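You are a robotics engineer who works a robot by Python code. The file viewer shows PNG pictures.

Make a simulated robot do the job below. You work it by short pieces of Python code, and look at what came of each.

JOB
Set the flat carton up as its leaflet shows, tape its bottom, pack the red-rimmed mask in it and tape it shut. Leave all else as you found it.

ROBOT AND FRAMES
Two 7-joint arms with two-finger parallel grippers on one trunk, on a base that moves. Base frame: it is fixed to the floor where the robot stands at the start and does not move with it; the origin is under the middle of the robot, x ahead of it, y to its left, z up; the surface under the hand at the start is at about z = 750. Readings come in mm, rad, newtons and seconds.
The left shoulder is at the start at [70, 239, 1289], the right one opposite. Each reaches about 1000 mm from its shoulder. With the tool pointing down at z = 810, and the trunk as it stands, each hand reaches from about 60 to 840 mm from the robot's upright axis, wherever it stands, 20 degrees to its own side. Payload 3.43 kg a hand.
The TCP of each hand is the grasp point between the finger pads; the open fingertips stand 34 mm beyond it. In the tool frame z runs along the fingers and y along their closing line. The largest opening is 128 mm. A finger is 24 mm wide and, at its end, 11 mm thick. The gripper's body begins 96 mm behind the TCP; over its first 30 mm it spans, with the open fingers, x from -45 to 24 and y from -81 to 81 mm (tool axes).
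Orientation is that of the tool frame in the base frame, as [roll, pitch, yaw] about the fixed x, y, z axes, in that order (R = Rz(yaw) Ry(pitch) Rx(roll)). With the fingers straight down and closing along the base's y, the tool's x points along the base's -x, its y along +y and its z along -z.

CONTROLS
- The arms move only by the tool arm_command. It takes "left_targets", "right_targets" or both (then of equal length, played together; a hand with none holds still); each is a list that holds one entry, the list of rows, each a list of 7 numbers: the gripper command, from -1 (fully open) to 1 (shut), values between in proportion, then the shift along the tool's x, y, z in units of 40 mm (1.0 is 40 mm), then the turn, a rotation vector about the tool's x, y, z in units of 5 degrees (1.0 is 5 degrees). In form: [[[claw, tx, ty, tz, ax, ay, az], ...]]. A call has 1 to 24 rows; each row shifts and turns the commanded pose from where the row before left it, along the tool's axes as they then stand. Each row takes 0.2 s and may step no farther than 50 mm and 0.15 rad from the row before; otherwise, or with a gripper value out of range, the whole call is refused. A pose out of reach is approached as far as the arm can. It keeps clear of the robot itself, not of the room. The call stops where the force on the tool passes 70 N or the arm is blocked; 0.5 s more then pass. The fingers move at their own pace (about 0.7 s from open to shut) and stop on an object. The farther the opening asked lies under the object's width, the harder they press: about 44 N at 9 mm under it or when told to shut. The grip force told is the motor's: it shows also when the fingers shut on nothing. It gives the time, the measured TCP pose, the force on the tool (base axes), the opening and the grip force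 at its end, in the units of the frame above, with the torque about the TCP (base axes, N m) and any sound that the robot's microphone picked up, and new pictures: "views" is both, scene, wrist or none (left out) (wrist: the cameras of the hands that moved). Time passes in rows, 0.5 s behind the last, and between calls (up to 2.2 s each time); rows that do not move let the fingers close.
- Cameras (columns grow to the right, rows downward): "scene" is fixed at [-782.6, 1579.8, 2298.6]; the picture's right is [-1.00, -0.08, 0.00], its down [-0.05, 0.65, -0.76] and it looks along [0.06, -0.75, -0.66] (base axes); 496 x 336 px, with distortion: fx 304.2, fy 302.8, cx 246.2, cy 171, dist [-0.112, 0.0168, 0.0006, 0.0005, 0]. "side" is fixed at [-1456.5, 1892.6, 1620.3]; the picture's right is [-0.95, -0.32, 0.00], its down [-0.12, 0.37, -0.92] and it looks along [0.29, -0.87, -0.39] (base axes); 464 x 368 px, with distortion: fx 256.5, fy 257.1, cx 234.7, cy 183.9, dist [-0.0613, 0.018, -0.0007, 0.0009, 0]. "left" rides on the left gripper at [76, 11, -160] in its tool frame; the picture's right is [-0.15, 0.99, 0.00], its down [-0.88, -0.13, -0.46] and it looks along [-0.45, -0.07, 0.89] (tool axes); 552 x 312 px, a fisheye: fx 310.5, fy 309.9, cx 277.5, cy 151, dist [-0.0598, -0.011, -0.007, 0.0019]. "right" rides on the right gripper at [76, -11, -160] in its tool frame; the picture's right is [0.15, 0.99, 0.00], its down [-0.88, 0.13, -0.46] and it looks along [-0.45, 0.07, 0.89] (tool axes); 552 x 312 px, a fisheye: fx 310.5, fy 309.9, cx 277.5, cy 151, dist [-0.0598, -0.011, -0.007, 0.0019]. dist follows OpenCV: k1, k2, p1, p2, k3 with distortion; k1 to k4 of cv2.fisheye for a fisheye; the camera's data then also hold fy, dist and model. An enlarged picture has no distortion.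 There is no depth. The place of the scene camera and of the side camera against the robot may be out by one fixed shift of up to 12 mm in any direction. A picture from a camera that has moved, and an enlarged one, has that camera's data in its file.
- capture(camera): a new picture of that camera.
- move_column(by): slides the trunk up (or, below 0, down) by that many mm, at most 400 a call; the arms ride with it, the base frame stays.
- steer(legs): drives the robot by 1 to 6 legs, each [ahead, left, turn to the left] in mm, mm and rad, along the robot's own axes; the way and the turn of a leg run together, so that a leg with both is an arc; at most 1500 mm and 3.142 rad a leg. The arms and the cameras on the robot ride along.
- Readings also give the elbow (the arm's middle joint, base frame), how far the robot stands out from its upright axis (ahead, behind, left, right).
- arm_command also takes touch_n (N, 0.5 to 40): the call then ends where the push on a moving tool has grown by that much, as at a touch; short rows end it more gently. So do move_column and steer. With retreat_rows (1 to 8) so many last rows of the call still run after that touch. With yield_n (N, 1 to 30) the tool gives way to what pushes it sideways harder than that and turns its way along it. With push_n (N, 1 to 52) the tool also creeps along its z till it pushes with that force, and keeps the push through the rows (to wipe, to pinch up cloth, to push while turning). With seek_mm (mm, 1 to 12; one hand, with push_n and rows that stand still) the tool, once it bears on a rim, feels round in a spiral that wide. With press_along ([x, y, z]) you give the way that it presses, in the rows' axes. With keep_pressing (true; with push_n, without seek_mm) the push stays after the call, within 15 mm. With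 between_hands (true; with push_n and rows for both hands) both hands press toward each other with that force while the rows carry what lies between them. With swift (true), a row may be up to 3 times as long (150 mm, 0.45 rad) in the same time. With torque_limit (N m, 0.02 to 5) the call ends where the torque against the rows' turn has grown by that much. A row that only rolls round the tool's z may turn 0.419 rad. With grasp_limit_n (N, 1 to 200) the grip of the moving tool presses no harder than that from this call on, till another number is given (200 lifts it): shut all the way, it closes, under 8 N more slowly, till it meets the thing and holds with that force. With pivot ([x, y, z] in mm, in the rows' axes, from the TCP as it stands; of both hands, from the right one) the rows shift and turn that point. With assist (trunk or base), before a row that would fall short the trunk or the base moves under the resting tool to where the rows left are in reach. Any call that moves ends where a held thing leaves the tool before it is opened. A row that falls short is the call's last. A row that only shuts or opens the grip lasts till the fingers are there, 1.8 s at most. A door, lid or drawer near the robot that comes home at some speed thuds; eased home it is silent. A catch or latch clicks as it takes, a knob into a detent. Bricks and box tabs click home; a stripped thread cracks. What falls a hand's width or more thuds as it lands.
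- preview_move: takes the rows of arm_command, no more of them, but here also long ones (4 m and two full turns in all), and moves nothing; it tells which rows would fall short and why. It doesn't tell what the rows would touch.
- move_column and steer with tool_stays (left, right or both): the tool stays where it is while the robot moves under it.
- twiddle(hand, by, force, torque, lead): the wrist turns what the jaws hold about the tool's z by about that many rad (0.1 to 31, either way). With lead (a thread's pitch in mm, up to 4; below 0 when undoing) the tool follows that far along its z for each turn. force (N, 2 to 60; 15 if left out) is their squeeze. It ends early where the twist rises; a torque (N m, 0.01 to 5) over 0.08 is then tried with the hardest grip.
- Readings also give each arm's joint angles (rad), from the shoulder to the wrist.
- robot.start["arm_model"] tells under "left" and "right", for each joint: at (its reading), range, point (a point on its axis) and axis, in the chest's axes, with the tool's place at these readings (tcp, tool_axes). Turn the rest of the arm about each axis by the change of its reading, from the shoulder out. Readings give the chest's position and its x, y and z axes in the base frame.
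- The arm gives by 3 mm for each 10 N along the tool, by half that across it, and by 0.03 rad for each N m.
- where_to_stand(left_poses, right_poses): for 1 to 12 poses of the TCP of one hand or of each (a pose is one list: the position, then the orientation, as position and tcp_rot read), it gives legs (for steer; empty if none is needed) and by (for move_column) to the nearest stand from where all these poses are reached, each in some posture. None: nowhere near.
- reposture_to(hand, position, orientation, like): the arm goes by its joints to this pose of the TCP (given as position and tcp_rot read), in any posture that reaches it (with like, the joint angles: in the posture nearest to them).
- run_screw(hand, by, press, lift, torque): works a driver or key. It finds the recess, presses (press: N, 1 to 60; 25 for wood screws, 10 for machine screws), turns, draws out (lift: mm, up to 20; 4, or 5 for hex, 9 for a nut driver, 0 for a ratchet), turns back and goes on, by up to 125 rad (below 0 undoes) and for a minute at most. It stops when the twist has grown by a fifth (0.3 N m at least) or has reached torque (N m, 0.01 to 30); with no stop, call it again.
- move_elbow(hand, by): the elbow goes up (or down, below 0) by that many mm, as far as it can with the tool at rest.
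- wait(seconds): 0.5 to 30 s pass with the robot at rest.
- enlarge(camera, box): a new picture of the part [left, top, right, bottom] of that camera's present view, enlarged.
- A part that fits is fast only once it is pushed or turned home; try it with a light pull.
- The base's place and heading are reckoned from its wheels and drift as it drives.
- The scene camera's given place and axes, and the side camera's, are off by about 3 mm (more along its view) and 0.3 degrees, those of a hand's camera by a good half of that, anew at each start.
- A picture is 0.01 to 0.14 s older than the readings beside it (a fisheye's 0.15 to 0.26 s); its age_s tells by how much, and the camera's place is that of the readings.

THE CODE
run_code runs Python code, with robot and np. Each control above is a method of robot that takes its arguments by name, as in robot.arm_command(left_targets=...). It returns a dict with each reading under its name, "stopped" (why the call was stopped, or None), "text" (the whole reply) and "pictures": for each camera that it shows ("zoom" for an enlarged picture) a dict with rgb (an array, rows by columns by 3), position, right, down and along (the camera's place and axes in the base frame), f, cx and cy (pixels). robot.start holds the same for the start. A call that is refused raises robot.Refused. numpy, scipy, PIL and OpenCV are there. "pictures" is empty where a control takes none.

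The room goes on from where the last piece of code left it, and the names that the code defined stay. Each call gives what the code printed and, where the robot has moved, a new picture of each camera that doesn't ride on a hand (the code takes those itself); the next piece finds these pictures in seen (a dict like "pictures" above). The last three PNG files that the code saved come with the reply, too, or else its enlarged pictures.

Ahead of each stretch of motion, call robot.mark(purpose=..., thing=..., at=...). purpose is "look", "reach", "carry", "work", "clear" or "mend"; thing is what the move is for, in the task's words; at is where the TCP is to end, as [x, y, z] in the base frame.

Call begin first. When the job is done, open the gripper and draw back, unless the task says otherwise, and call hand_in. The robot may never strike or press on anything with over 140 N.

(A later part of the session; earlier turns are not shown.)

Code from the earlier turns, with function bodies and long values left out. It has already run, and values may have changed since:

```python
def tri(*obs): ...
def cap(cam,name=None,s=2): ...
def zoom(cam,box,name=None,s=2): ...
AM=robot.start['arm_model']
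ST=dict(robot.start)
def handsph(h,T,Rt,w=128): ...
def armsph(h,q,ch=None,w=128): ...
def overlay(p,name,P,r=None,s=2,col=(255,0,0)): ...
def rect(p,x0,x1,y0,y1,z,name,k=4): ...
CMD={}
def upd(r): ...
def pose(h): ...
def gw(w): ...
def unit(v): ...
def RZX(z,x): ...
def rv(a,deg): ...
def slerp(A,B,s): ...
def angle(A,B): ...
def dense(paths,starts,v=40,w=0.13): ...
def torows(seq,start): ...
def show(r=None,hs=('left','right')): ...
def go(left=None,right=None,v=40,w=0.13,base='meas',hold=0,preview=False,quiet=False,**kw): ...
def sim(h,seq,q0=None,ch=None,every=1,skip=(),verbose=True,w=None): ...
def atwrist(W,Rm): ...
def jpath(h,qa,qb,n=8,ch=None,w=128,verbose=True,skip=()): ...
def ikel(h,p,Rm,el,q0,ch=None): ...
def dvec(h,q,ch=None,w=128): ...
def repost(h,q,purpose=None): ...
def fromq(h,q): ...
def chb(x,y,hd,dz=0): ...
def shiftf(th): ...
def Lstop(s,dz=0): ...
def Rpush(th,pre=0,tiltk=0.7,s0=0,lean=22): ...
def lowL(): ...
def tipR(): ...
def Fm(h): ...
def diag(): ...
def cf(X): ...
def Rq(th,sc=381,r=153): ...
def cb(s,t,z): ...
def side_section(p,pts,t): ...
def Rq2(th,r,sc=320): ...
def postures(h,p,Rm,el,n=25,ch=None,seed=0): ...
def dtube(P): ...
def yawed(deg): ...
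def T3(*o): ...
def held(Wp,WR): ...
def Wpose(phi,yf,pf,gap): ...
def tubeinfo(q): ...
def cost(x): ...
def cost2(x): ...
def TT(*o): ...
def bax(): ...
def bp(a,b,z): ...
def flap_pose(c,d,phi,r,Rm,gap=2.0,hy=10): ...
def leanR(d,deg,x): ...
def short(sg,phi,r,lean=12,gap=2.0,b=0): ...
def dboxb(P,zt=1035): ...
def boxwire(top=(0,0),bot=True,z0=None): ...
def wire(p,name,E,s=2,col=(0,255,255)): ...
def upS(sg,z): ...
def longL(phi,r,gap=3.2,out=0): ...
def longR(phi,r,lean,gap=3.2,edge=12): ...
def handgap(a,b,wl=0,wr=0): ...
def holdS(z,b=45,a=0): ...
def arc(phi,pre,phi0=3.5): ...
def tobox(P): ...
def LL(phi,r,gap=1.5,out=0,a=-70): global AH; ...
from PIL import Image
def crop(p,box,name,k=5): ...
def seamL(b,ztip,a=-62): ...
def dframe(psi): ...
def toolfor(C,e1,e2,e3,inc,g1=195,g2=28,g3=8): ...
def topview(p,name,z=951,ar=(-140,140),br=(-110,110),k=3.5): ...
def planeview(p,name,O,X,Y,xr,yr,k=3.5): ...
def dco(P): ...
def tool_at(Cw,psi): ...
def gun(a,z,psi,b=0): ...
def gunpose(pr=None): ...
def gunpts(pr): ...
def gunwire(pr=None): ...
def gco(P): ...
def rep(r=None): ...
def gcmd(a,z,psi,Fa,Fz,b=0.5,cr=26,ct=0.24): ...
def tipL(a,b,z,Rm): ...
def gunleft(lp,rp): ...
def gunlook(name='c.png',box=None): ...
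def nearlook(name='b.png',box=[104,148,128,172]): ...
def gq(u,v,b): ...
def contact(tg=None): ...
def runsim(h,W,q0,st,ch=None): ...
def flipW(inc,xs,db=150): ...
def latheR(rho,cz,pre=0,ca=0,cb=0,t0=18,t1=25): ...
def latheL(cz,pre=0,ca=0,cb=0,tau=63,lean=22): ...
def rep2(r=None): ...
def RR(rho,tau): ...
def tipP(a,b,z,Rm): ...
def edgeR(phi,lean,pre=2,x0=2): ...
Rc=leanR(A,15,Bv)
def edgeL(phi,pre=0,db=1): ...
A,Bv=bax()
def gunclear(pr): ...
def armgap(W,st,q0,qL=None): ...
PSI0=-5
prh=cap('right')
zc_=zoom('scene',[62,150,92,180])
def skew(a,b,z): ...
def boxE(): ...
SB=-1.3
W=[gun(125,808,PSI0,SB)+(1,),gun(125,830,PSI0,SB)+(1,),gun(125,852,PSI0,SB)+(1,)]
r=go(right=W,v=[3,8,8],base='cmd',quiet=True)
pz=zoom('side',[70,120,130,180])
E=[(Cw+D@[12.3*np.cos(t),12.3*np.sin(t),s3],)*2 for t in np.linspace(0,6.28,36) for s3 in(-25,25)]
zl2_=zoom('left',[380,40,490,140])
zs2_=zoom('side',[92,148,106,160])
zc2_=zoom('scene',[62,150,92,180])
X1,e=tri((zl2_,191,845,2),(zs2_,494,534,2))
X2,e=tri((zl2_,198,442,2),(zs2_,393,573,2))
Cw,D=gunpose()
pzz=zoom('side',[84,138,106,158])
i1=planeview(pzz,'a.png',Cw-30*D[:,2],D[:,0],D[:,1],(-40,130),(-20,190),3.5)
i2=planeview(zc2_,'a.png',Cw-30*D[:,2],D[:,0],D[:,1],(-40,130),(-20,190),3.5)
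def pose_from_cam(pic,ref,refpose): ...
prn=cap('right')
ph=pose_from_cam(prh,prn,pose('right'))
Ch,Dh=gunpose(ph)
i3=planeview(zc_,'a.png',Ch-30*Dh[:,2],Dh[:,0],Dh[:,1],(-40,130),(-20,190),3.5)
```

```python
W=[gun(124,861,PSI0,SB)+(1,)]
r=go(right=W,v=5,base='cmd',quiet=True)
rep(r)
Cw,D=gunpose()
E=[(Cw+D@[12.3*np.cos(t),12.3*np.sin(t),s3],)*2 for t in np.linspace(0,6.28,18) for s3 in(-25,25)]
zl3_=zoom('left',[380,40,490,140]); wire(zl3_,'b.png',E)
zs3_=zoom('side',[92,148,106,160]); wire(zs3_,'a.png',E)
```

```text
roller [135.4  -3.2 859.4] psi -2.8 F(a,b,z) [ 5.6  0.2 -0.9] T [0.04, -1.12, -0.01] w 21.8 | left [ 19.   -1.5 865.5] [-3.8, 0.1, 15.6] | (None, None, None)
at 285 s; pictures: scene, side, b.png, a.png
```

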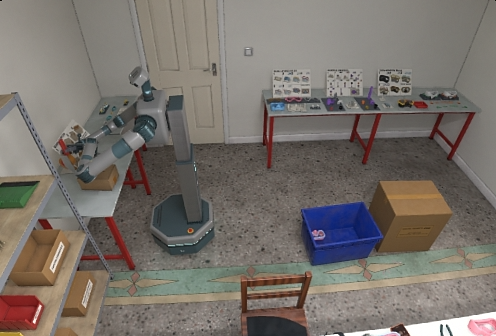

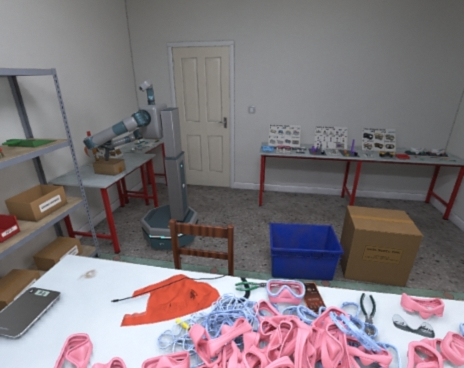

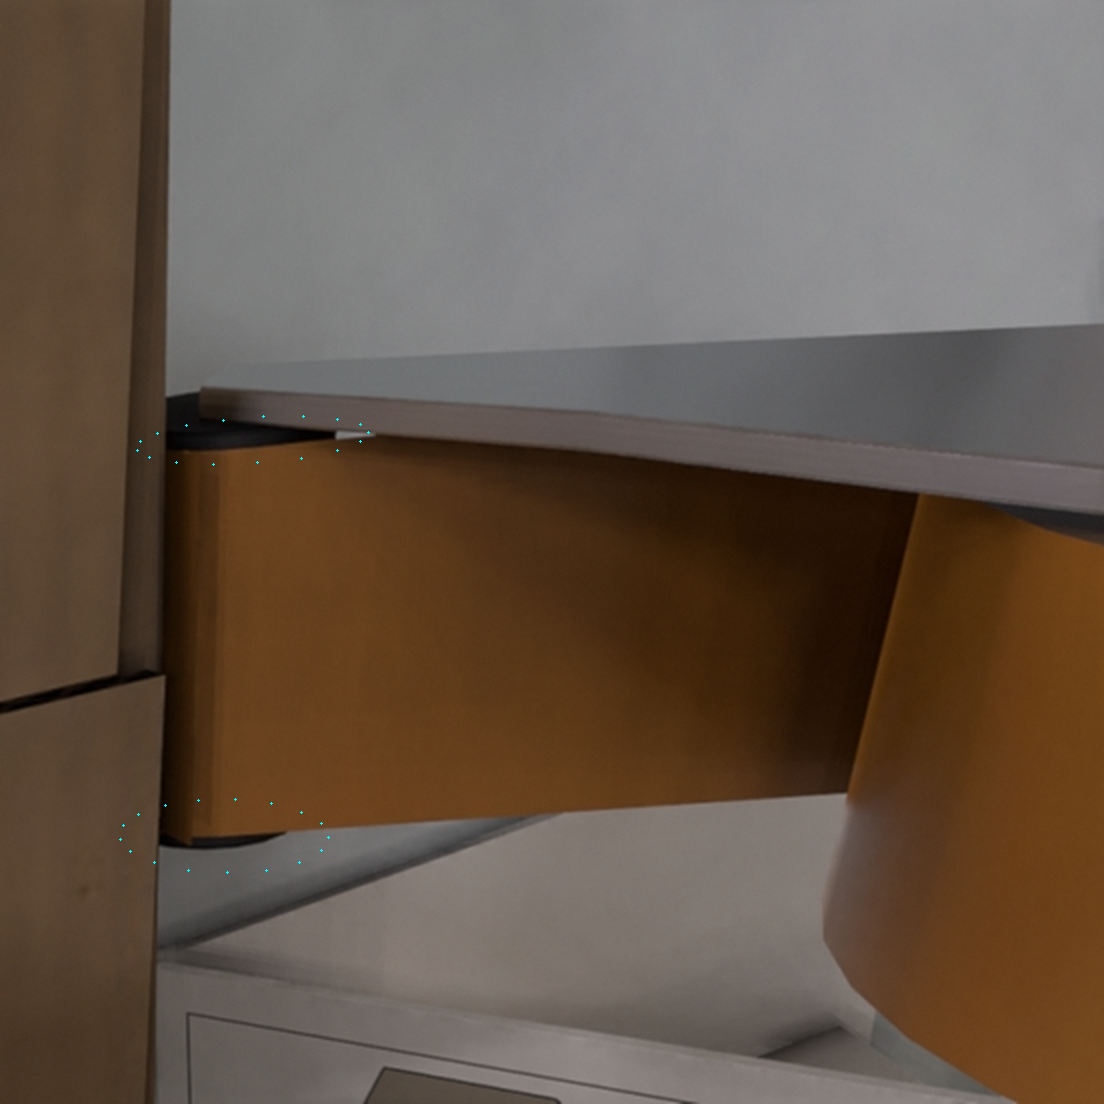

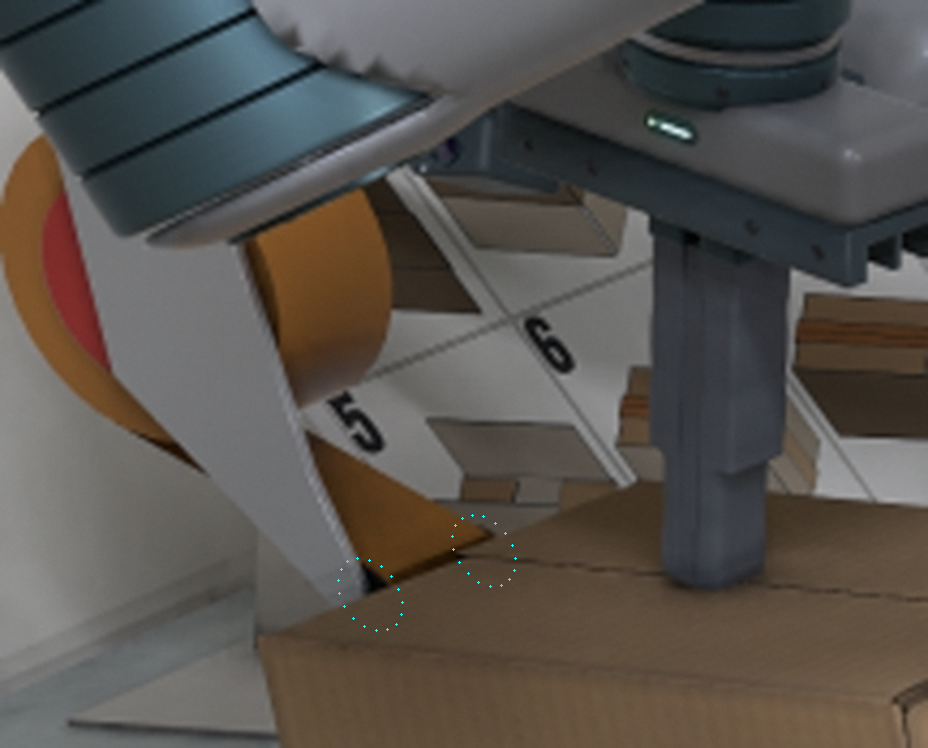

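```python
g0=gcmd(135.4,859.4,PSI0,5.6,-0.9,-3.2,ct=.3)
print('cmd model vs mine',tobox(gunpose(g0)[0]),tobox(gunpose(CMD['right'])[0]))
CMD['right']=g0
SB2=-3.0
ZT=877.7
def G(a,z,psi,Fa,Fz,ct=.45): return gcmd(a,z,psi,Fa,Fz,SB2,ct=ct)+(1,)
W=[G(134.5,866,-5,5.2,2,.3),G(131,872,-5,4,5.5,.4),G(125,876,-5,2.5,8),G(117,ZT,-4.5,1.5,9.5),G(104,ZT,-4,1.5,9.5)]
for w_ in W: print(tobox(gunpose(w_[:2])[0]).round(1))
robot.mark(purpose='work',thing='tape (roll it over the far edge and along the top seam)',at=G(62,ZT,0,1.5,9.5)[0].tolist())
r=go(right=W,v=[5,5,5,5,7],base='cmd',quiet=True)
rep(r)
plh=cap('left','b.png',2)
pz=zoom('side',[84,138,116,166],'a.png',2)
```

```text
cmd model vs mine [128.164  -3.2   861.118] [124.   -1.3 861. ]
[128.5  -3.  866.6]
[127.   -3.  870.4]
[123.5  -3.  872.5]
[117.2  -3.  873.2]
[104.1  -3.  873.2]
roller [117.4  -3.6 875.7] psi -0.5 F(a,b,z) [11.3 -1.1  7.8] T [-0.2, -1.8, 0.0] w 23.4 | left [ 19.   -1.4 865.5] [-1.8, -0.4, 16.1] | (None, 'rip', None)
at 287 s; pictures: scene, side, b.png, a.png
```

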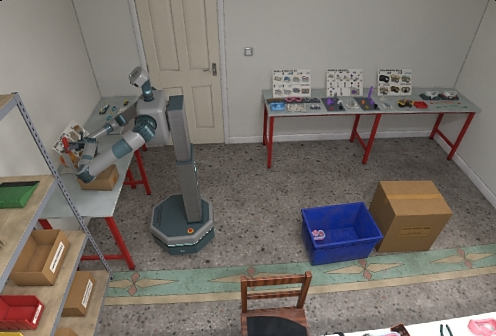

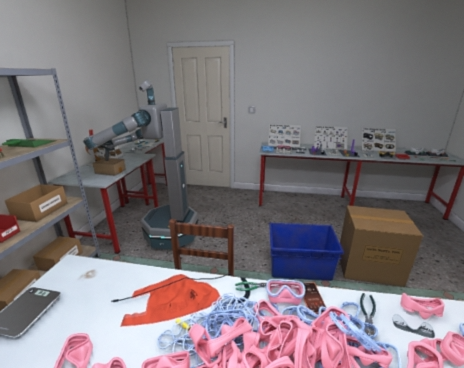

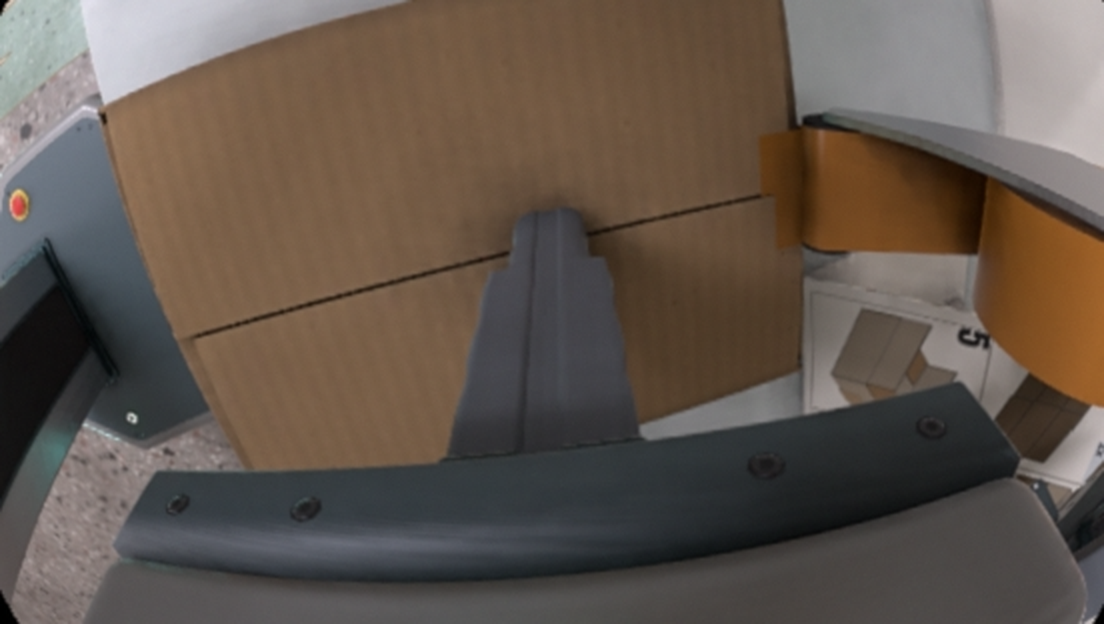

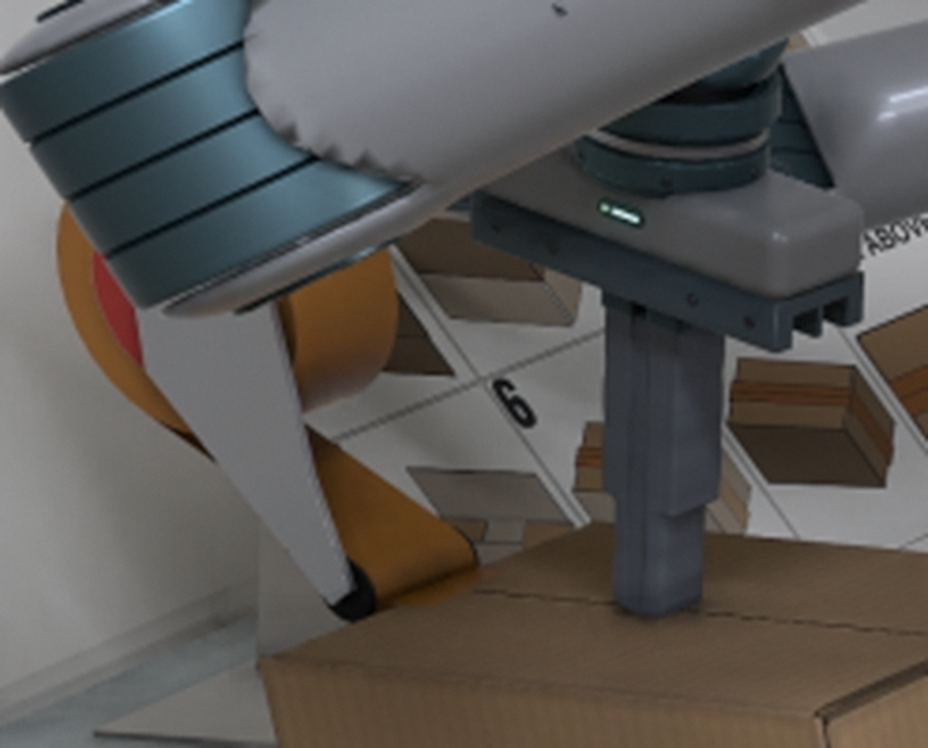

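```python
Cw,D=gunpose()
E=[(Cw+D@[12.3*np.cos(t),12.3*np.sin(t),s3],)*2 for t in np.linspace(0,6.28,18) for s3 in(-25,25)]
zl4_=zoom('left',[360,40,470,140]); wire(zl4_,'b.png',E)
zs4_=zoom('side',[92,148,106,160]); wire(zs4_,'a.png',E)
topview(zl4_,'c.png',z=866,ar=(80,150),br=(-50,50),k=9)
```

```text
at 287 s; pictures: b.png, a.png, c.png
```

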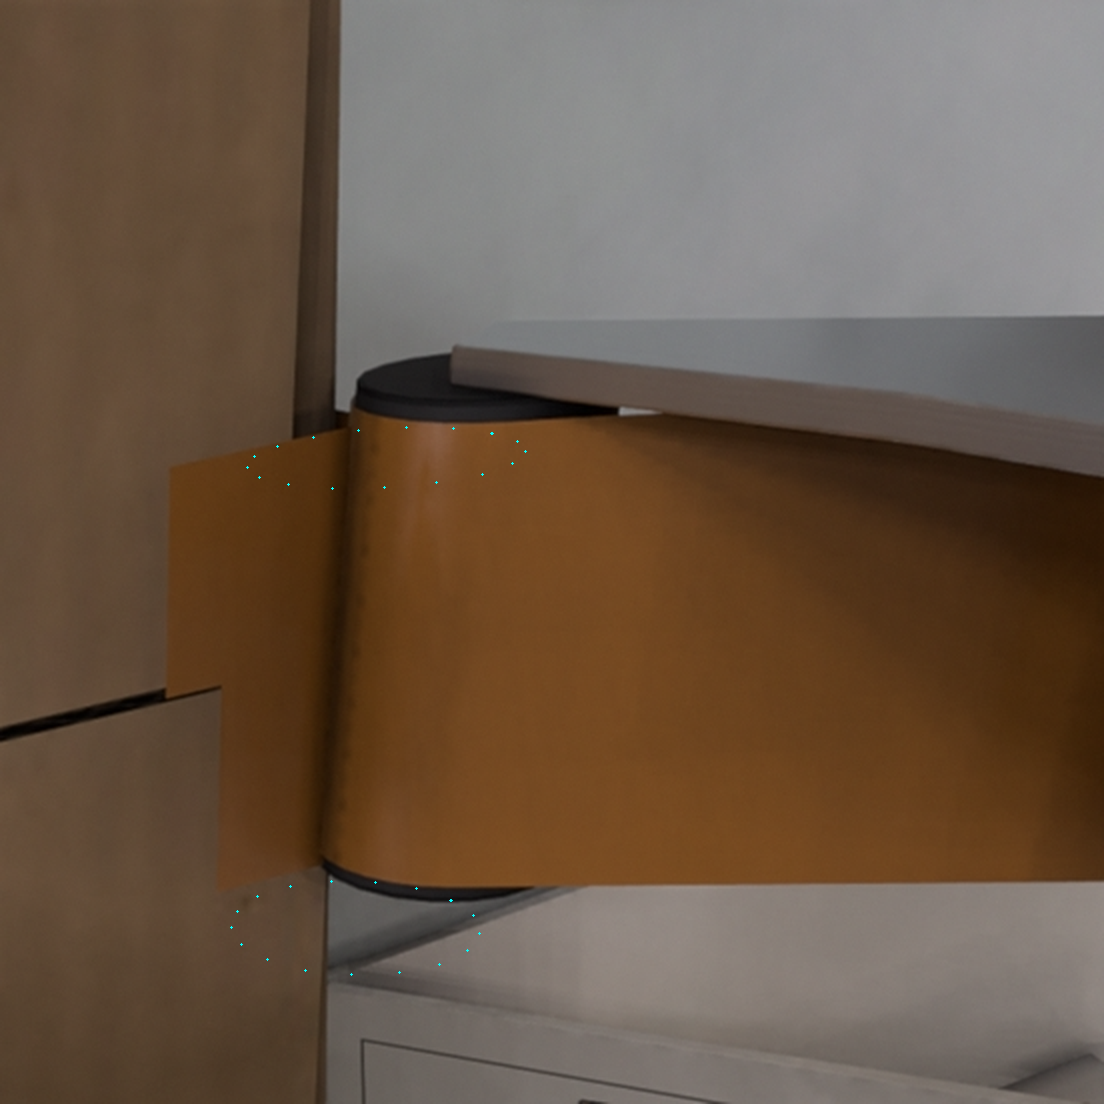

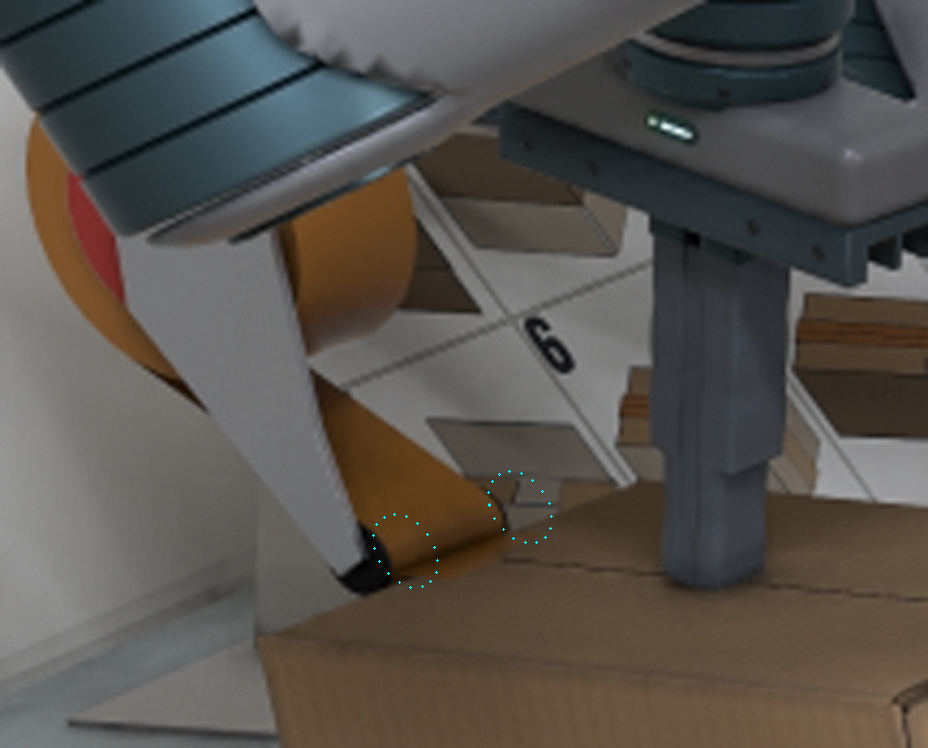

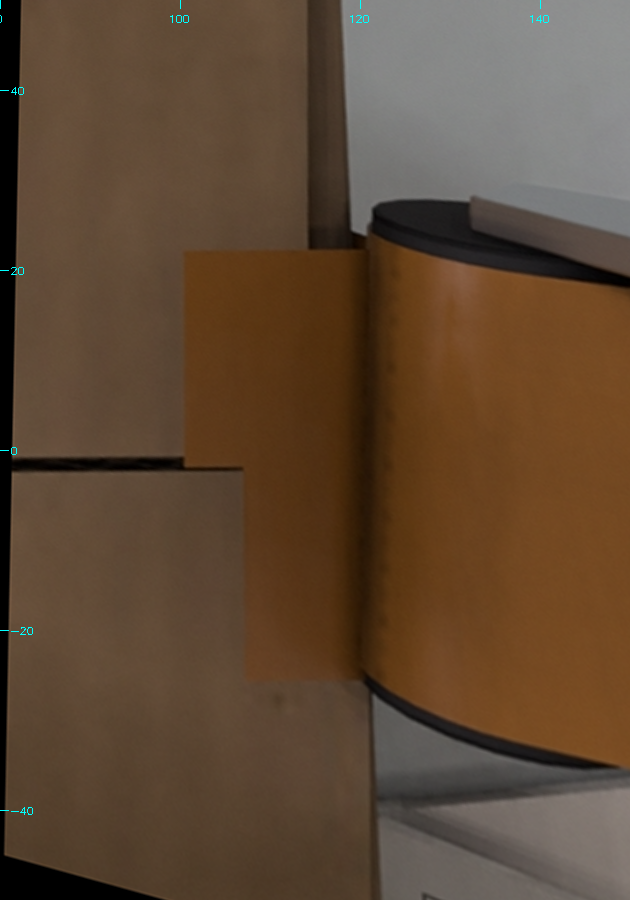

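```python
XL,e1_=tri((zl4_,495,388,2),(zs4_,358,557,2)); XR,e2_=tri((zl4_,447,853,2),(zs4_,476,512,2))
print(tobox(XL),e1_,tobox(XR),e2_); print(D.T@(XL-Cw),D.T@(XR-Cw))
prn=cap('right')
Image.fromarray(np.hstack([prh['rgb'][:,200:380],prn['rgb'][:,200:380]])).resize((1080,936),Image.LANCZOS).save('b.png')
```

```text
[132.304  25.364 873.295] [0.6440020501411095, 0.6440020501409772] [129.923 -23.251 874.53 ] [0.4021322577134669, 0.40213225771340494]
[ 14.827  -2.251 -29.007] [12.565 -1.049 19.614]
at 287 s; pictures: b.png
```

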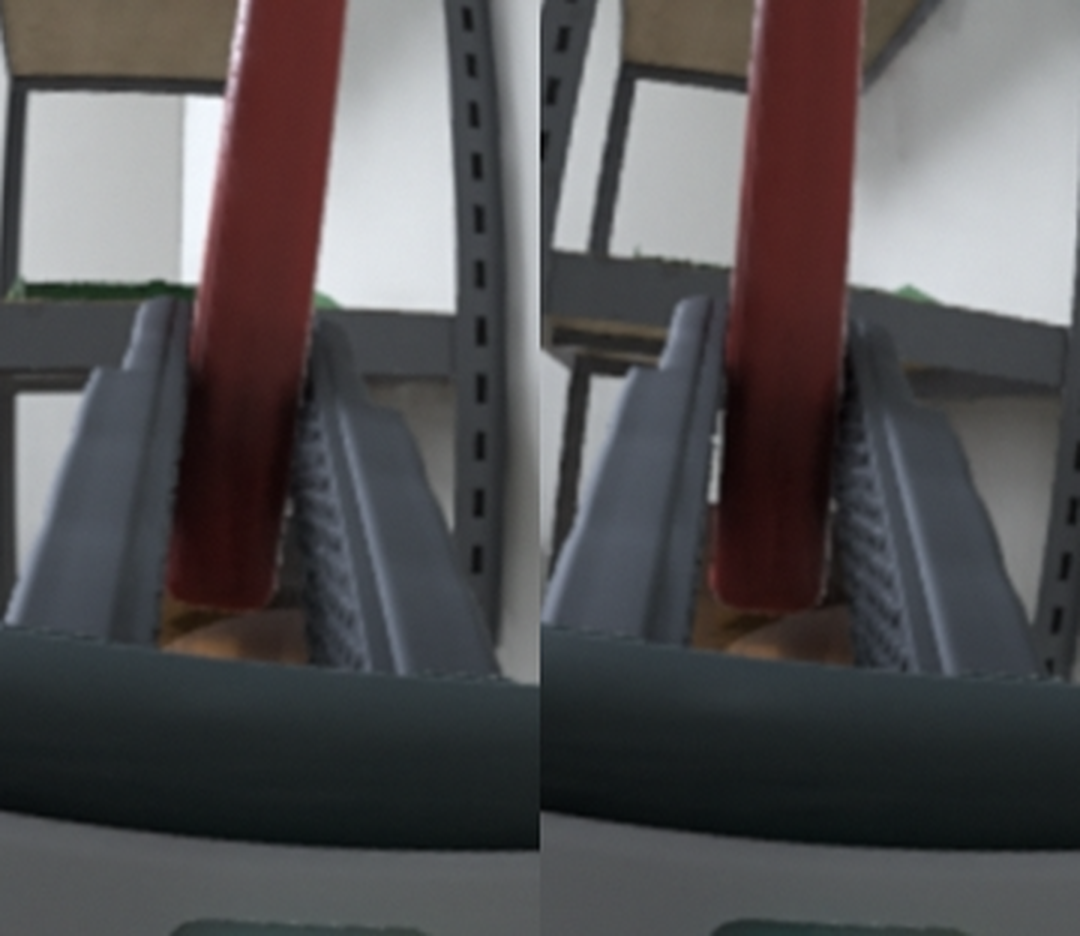

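```python
SB2=-3.5
def GC(a,z,psi,b=None): return gun(a,z,psi,SB2 if b is None else b)+(1,)
W=[GC(118,874,-4),GC(117,877,-4),GC(113,875.5,-4),GC(107,873.2,-4),GC(96,873.2,-3.5)]
robot.mark(purpose='mend',thing='tape dispenser (ease its roller over the far edge of the carton)',at=W[-1][0].tolist())
r=go(right=W,v=[7,2,3,4,6],base='cmd',quiet=True)
rep(r)
Cw,D=gunpose()
E=[(Cw+D@[12.3*np.cos(t),12.3*np.sin(t),s3],)*2 for t in np.linspace(0,6.28,18) for s3 in(-25,25)]
zl4_=zoom('left',[330,40,440,140]); wire(zl4_,'b.png',E)
zs4_=zoom('side',[92,148,106,160]); wire(zs4_,'a.png',E)
```

```text
roller [111.3  -4.  876. ] psi 0.3 F(a,b,z) [10.2 -0.7  8.4] T [-0.1, -1.87, 0.0] w 24.7 | left [ 19.   -1.5 865.5] [-1.7, 0.4, 14.7] | (None, None, None)
at 289 s; pictures: scene, side, b.png, a.png
```

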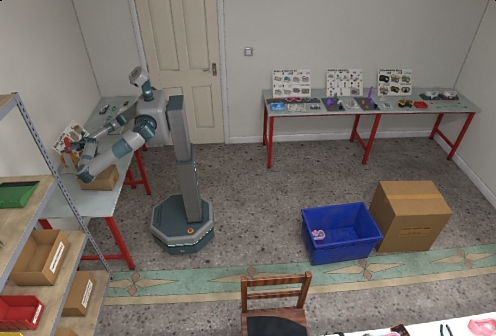

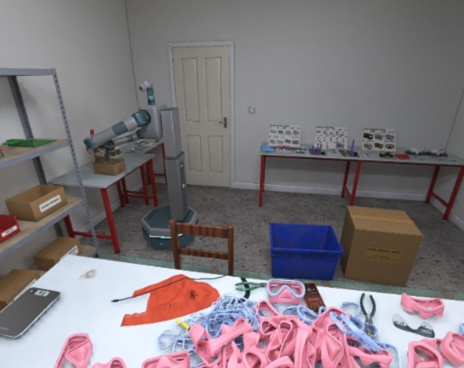

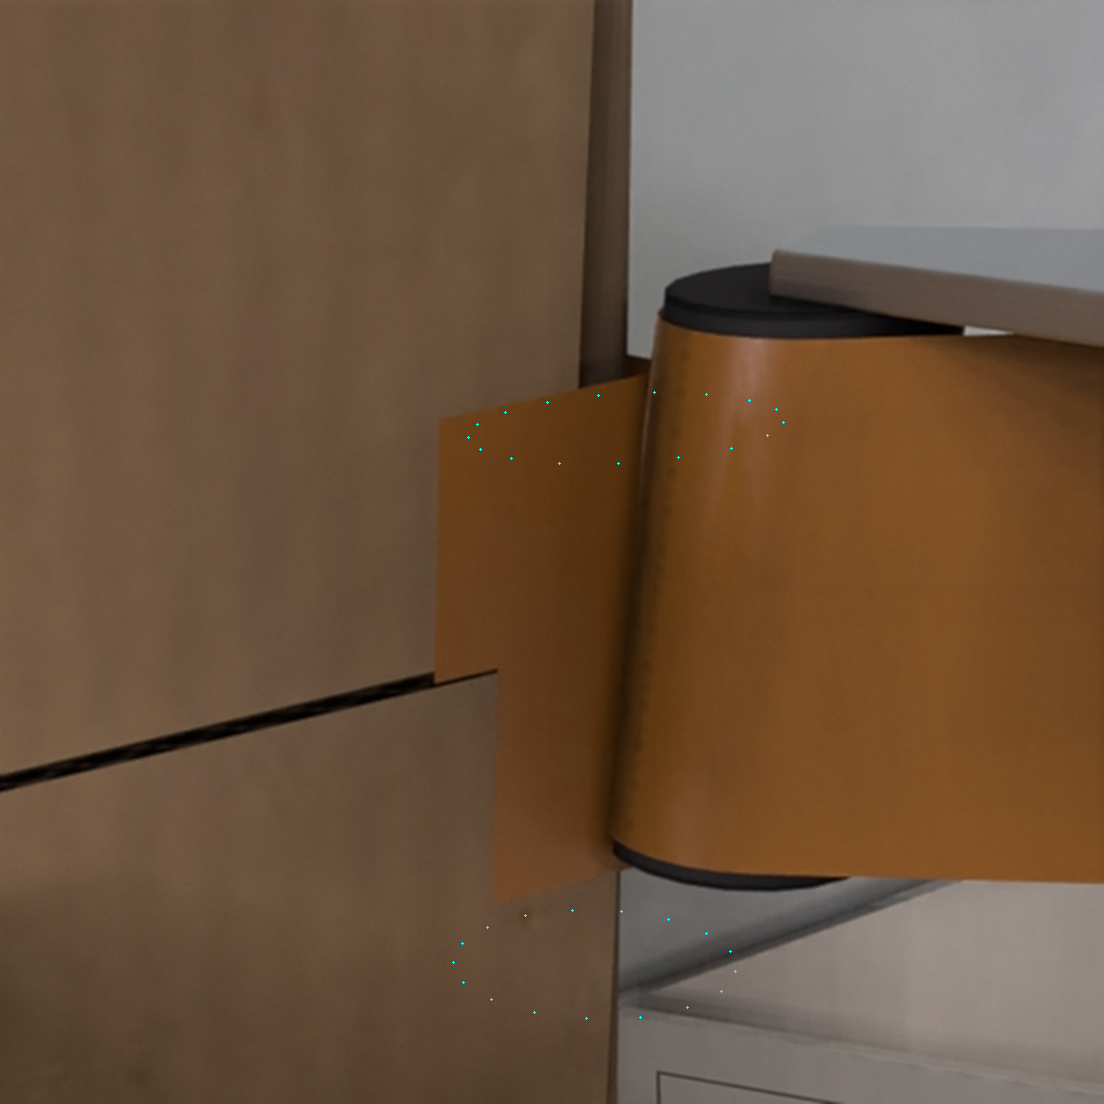

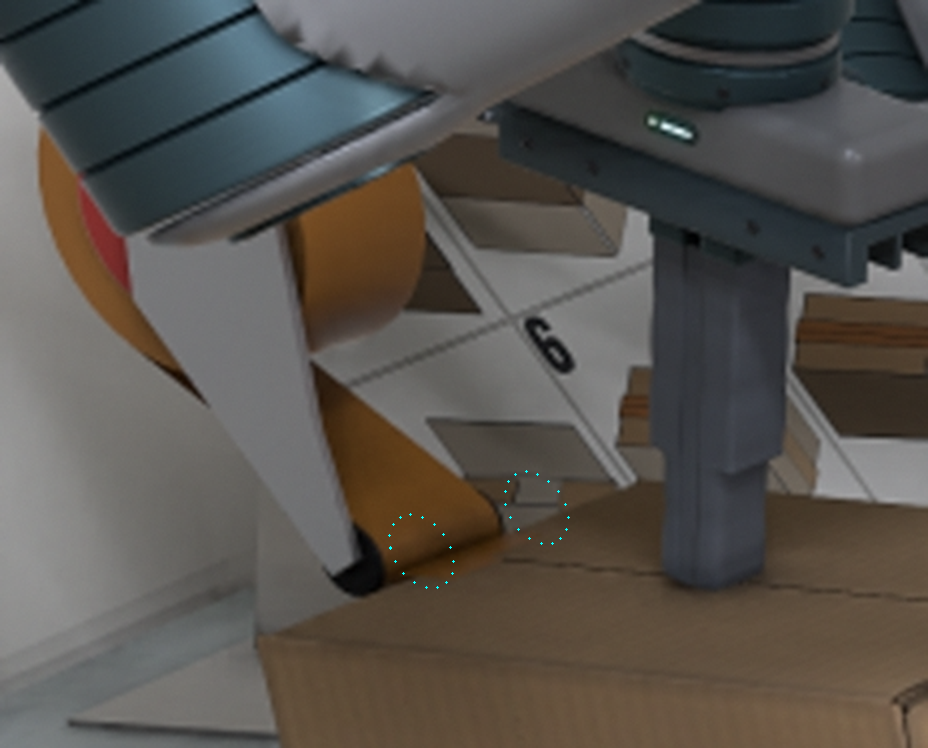

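```python
W=[GC(112,875,-4),GC(125,876.5,-4),GC(124,880,-4),GC(117,879.5,-4)]
robot.mark(purpose='mend',thing='tape dispenser (ease its roller over the far edge of the carton)',at=W[-1][0].tolist())
r=go(right=W,v=[8,7,2,4],base='cmd',quiet=True)
rep(r)
Cw,D=gunpose()
E=[(Cw+D@[12.3*np.cos(t),12.3*np.sin(t),s3],)*2 for t in np.linspace(0,6.28,18) for s3 in(-25,25)]
zl4_=zoom('left',[330,40,440,140]); wire(zl4_,'b.png',E)
zs4_=zoom('side',[92,148,106,160]); wire(zs4_,'a.png',E)
prn=cap('right')
Image.fromarray(np.hstack([prh['rgb'][:,200:380],prn['rgb'][:,200:380]])).resize((1080,936),Image.LANCZOS).save('c.png')
```

```text
roller [115.3  -3.  880.7] psi -4.2 F(a,b,z) [0.9 0.7 7.7] T [-0.06, 0.21, -0.02] w 21.7 | left [ 19.   -1.5 865.5] [-0.8, -0.6, 13.7] | (None, None, None)
at 292 s; pictures: scene, side, b.png, a.png, c.png
```

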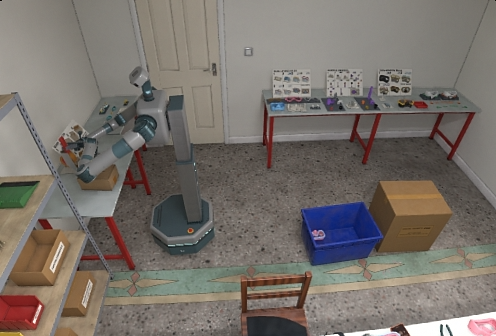

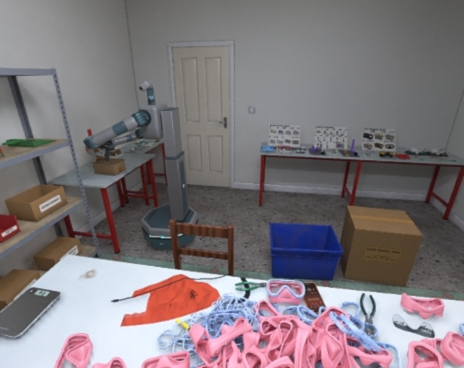

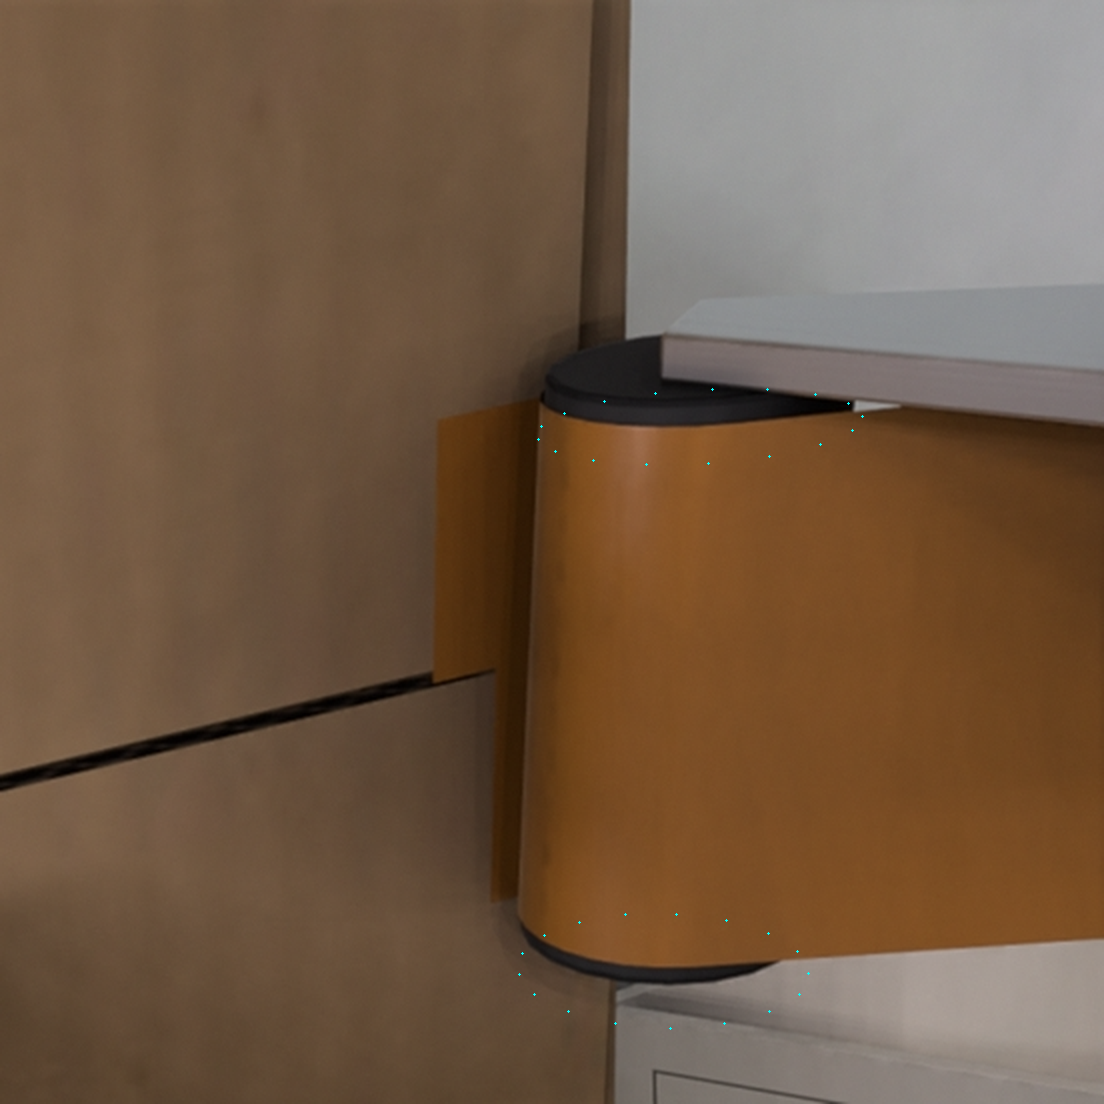

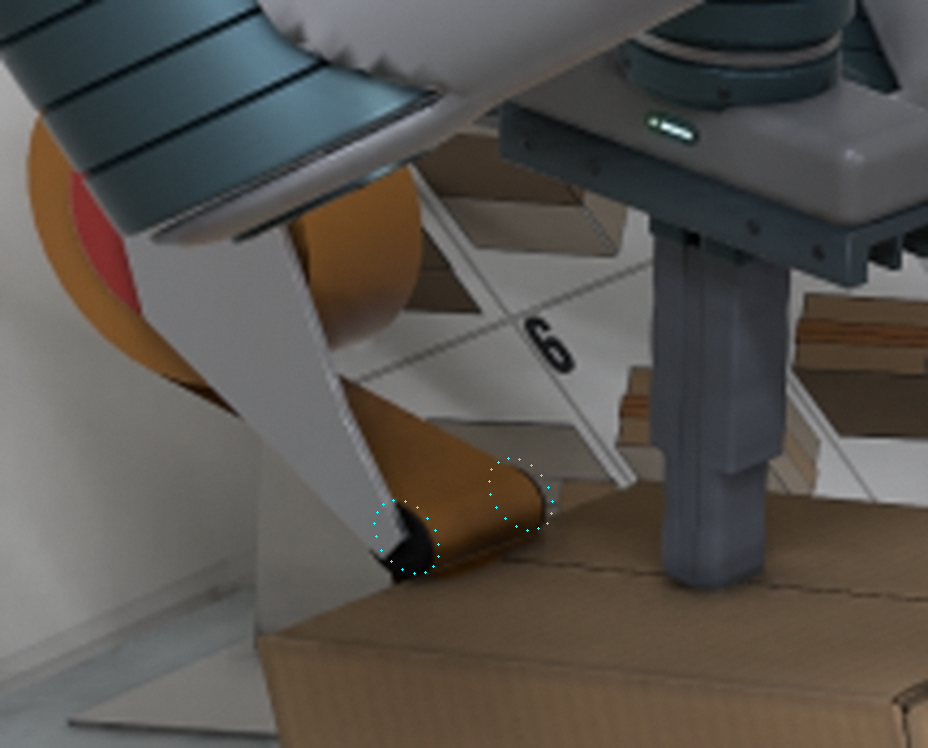

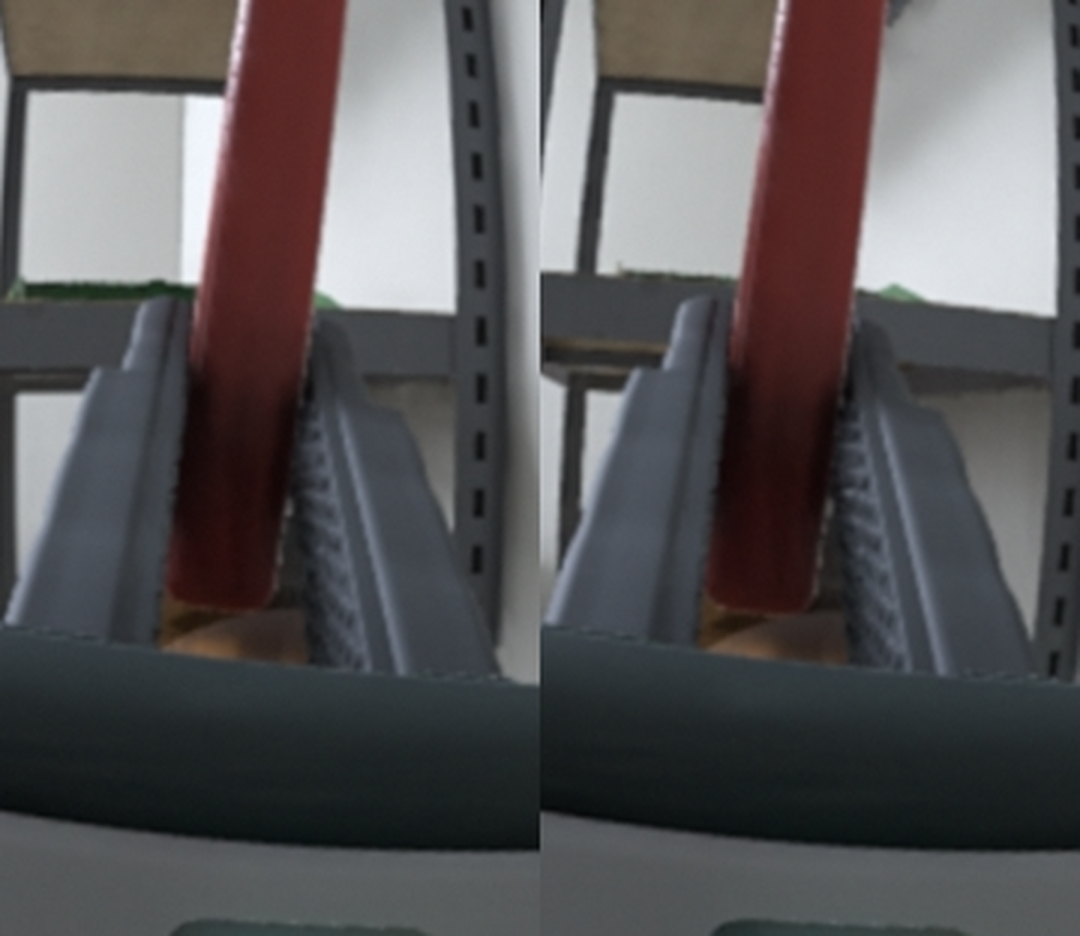

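```python
SB2=-5
W=[GC(100,878.6,-3.5,-4),GC(62,878.4,-1)]
robot.mark(purpose='work',thing='tape (roll it along the top seam of the carton)',at=W[-1][0].tolist())
r=go(right=W,v=[7,9],base='cmd',quiet=True)
rep(r)
plh=cap('left','b.png',2)
pz=zoom('side',[84,138,116,166],'a.png',2)
print(gunleft(pose('left'),pose('right')))
```

```text
roller [ 61.4  -4.1 881.9] psi -1.1 F(a,b,z) [ 1.1 -0.7  9.1] T [-0.11, 0.2, 0.01] w 21.8 | left [ 19.   -1.4 865.5] [-1.1, -0.6, 14.6] | (None, 'rip, rip', None)
19
at 294 s; pictures: scene, side, b.png, a.png
```

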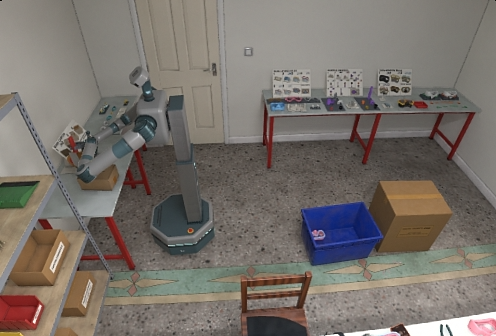

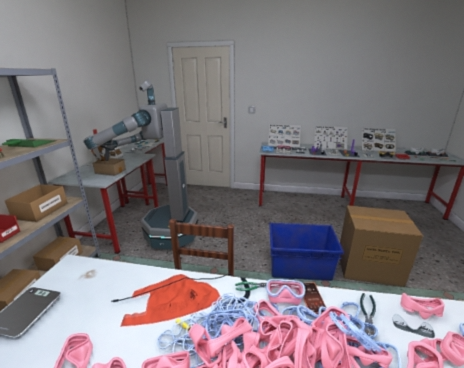

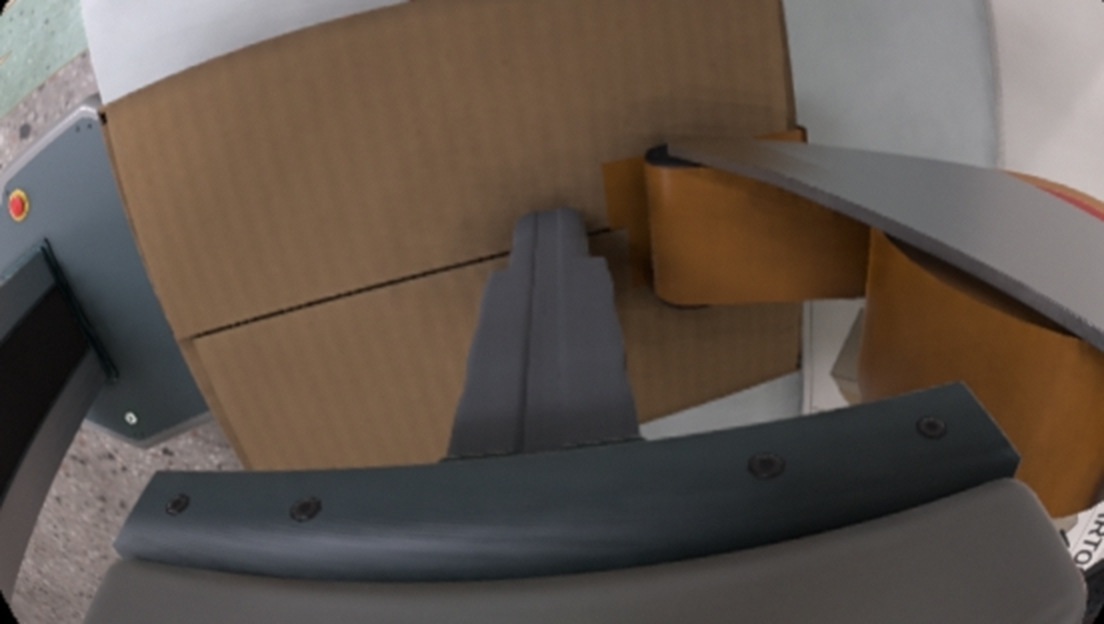

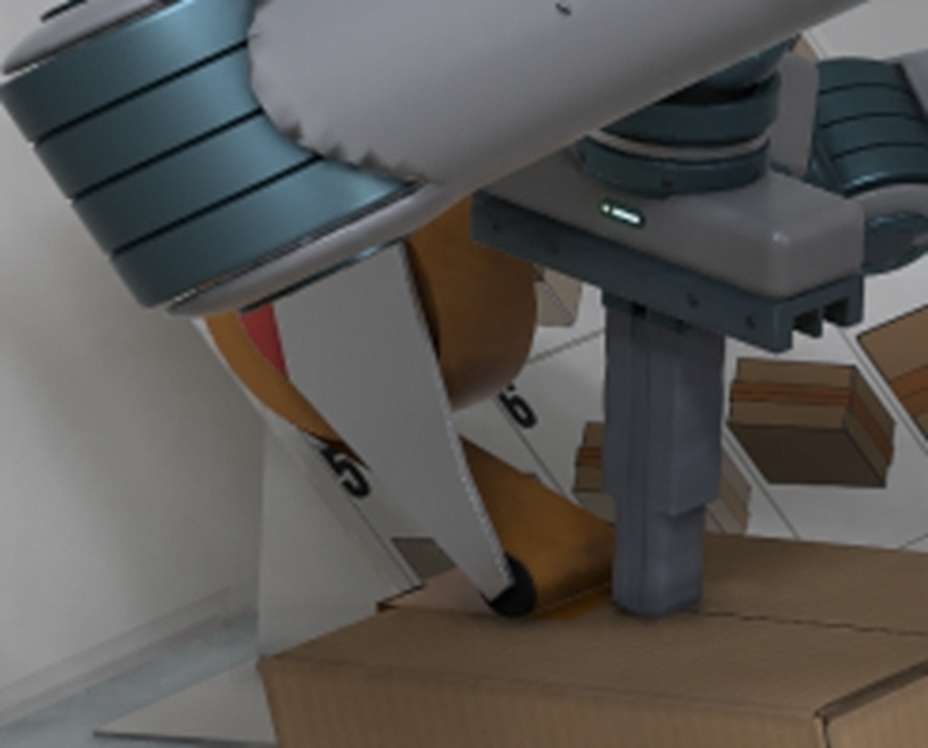

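```python
print(AM['left']['range'])
pL0,RL0=pose('left')
R00=leanR(A,0,Bv)
for side in(22,16):
  for fw in(0,):
    Ro2=rv(A,-side)@leanR(A,fw,Bv)
    print(side,fw,Ro2[:,2]@A,Ro2[:,2]@Bv)
    WL=[(pL0+[0,0,12],RL0,1),tipL(8,45,885,slerp(RL0,Ro2,.6))+(0,),tipL(0,60,875,Ro2)+(gw(100),),tipL(0,60,860,Ro2)+(gw(100),)]
    q=runsim('left',WL,ST['left_joint angles'],(pL0,RL0))
    # clearance along the dispenser's run
    P,r1=armsph('left',q,None,100)
    for a_,z_,ps in[(62,878,-1),(30,878,3),(0,878,8),(-40,878,15),(-80,878,22),(-110,878,26),(-138,875,30),(-136,806,55),(-134,806,38)]:
        rp=gun(a_,z_,ps,-5); Cw,D=gunpose(rp); G_=np.r_[gunpts(rp),[Cw+D@[x,y,-37] for y in range(0,190,10) for x in np.linspace(-7+y*.15,min(76,8+y*.87),5)]]
        Q,r2=handsph('right',rp[0],rp[1],22)
        print(a_,round((np.linalg.norm(P[:,None]-G_[None],axis=2)-r1[:,None]).min()),round((np.linalg.norm(P[:,None]-Q[None],axis=2)-r1[:,None]-r2[None]).min()),end=' | ')
    print()
```

```text
[[-1.15192, 2.96706], [-0.40143, 2.56563], [-2.56563, 2.56563], [0.03491, 2.51327], [-2.86234, 2.86234], [-2.00713, 2.00713], [-3.00197, 3.00197]]
22 0 -2.2613761218506466e-18 -0.37460659341591207
   [467.  18. 910.] err 0 elb [ 278.  328. 1143.] wr [ 405.   15. 1138.] [1.16, 0.43, -1.51, 1.93, 0.93, -1.52, -0.25] [('post', (93, 10)), ('board', (93, 10))]
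   [460.  71. 921.] err 0 elb [ 228.  394. 1152.] wr [ 432.  124. 1149.] [1.14, 0.63, -1.39, 1.88, 1.24, -1.34, -0.52] [('post', (89, 13)), ('board', (89, 13))]
   [454.  91. 910.] err 0 elb [ 205.  411. 1144.] wr [ 451.  179. 1129.] [1.09, 0.68, -1.34, 1.77, 1.45, -1.27, -0.72] [('post', (73, 15)), ('board', (73, 15))]
   [454.  91. 895.] err 0 elb [ 203.  409. 1137.] wr [ 451.  179. 1114.] [1.07, 0.68, -1.35, 1.76, 1.43, -1.25, -0.74] [('post', (74, 15)), ('board', (74, 15))]
62 20 77 | 30 25 73 | 0 39 73 | -40 21 75 | -80 25 89 | -110 44 114 | -138 49 142 | -136 83 194 | -134 55 150 | 
16 0 -1.0842331701139585e-18 -0.2756373558169993
   [467.  18. 910.] err 0 elb [ 278.  328. 1143.] wr [ 405.   15. 1138.] [1.16, 0.43, -1.51, 1.93, 0.93, -1.52, -0.25] [('post', (93, 10)), ('board', (93, 10))]
   [460.  69. 921.] err 0 elb [ 239.  384. 1155.] wr [ 433.  108. 1152.] [1.16, 0.6, -1.41, 1.88, 1.21, -1.4, -0.48] [('post', (89, 12)), ('board', (89, 12))]
   [454.  88. 910.] err 0 elb [ 221.  399. 1150.] wr [ 452.  153. 1137.] [1.12, 0.64, -1.37, 1.79, 1.37, -1.34, -0.64] [('post', (78, 14)), ('board', (78, 14))]
   [454.  88. 895.] err 0 elb [ 219.  397. 1142.] wr [ 452.  153. 1122.] [1.1, 0.64, -1.38, 1.77, 1.36, -1.32, -0.65] [('post', (80, 14)), ('board', (80, 14))]
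62 19 61 | 30 24 56 | 0 24 53 | -40 20 58 | -80 24 75 | -110 31 104 | -138 35 134 | -136 81 185 | -134 53 144 |
at 294 s; pictures: none, as the robot has not moved
```

```python
Ro2=rv(A,-22)@leanR(A,0,Bv); Ro1=rv(A,-22)@Rc
pc,Rcl=CMD['left']
WL=[(pL0+[0,0,10],Rcl,1),tipL(4,40,884,slerp(Rcl,Ro1,.8))+(1,),tipL(0,61,880,slerp(Ro1,Ro2,.6))+(gw(60),),tipL(0,61,872,Ro2)+(gw(100),)]
seq=dense({'left':WL},{'left':(pL0,RL0)},14,0.1)['left']
rp=pose('right'); Cw,D=gunpose(rp); G_=np.r_[gunpts(rp),[Cw+D@[x,y,-37] for y in range(0,190,10) for x in np.linspace(-7+y*.15,min(76,8+y*.87),5)]]
Q,r2=handsph('right',rp[0],rp[1],22)
for p,Rm,g in seq:
    P,r1=handsph('left',p,Rm,(1-g)/2*128)
    print(tobox(p+34*Rm[:,2]).round(),round((1-g)/2*128),round((np.linalg.norm(P[:,None]-G_[None],axis=2)-r1[:,None]).min()),round((np.linalg.norm(P[:,None]-Q[None],axis=2)-r1[:,None]-r2[None]).min()))
```

```text
[ 19.  -1. 875.] 0 21 21
[ 15.   9. 879.] 0 24 29
[ 11.  19. 882.] 0 28 36
[  8.  30. 885.] 0 33 44
[  4.  40. 889.] 0 38 57
[  2.  50. 887.] 30 31 64
[  0.  61. 885.] 60 28 75
[  0.  61. 880.] 80 22 75
[  0.  61. 876.] 100 19 75
at 294 s; pictures: none, as the robot has not moved
```

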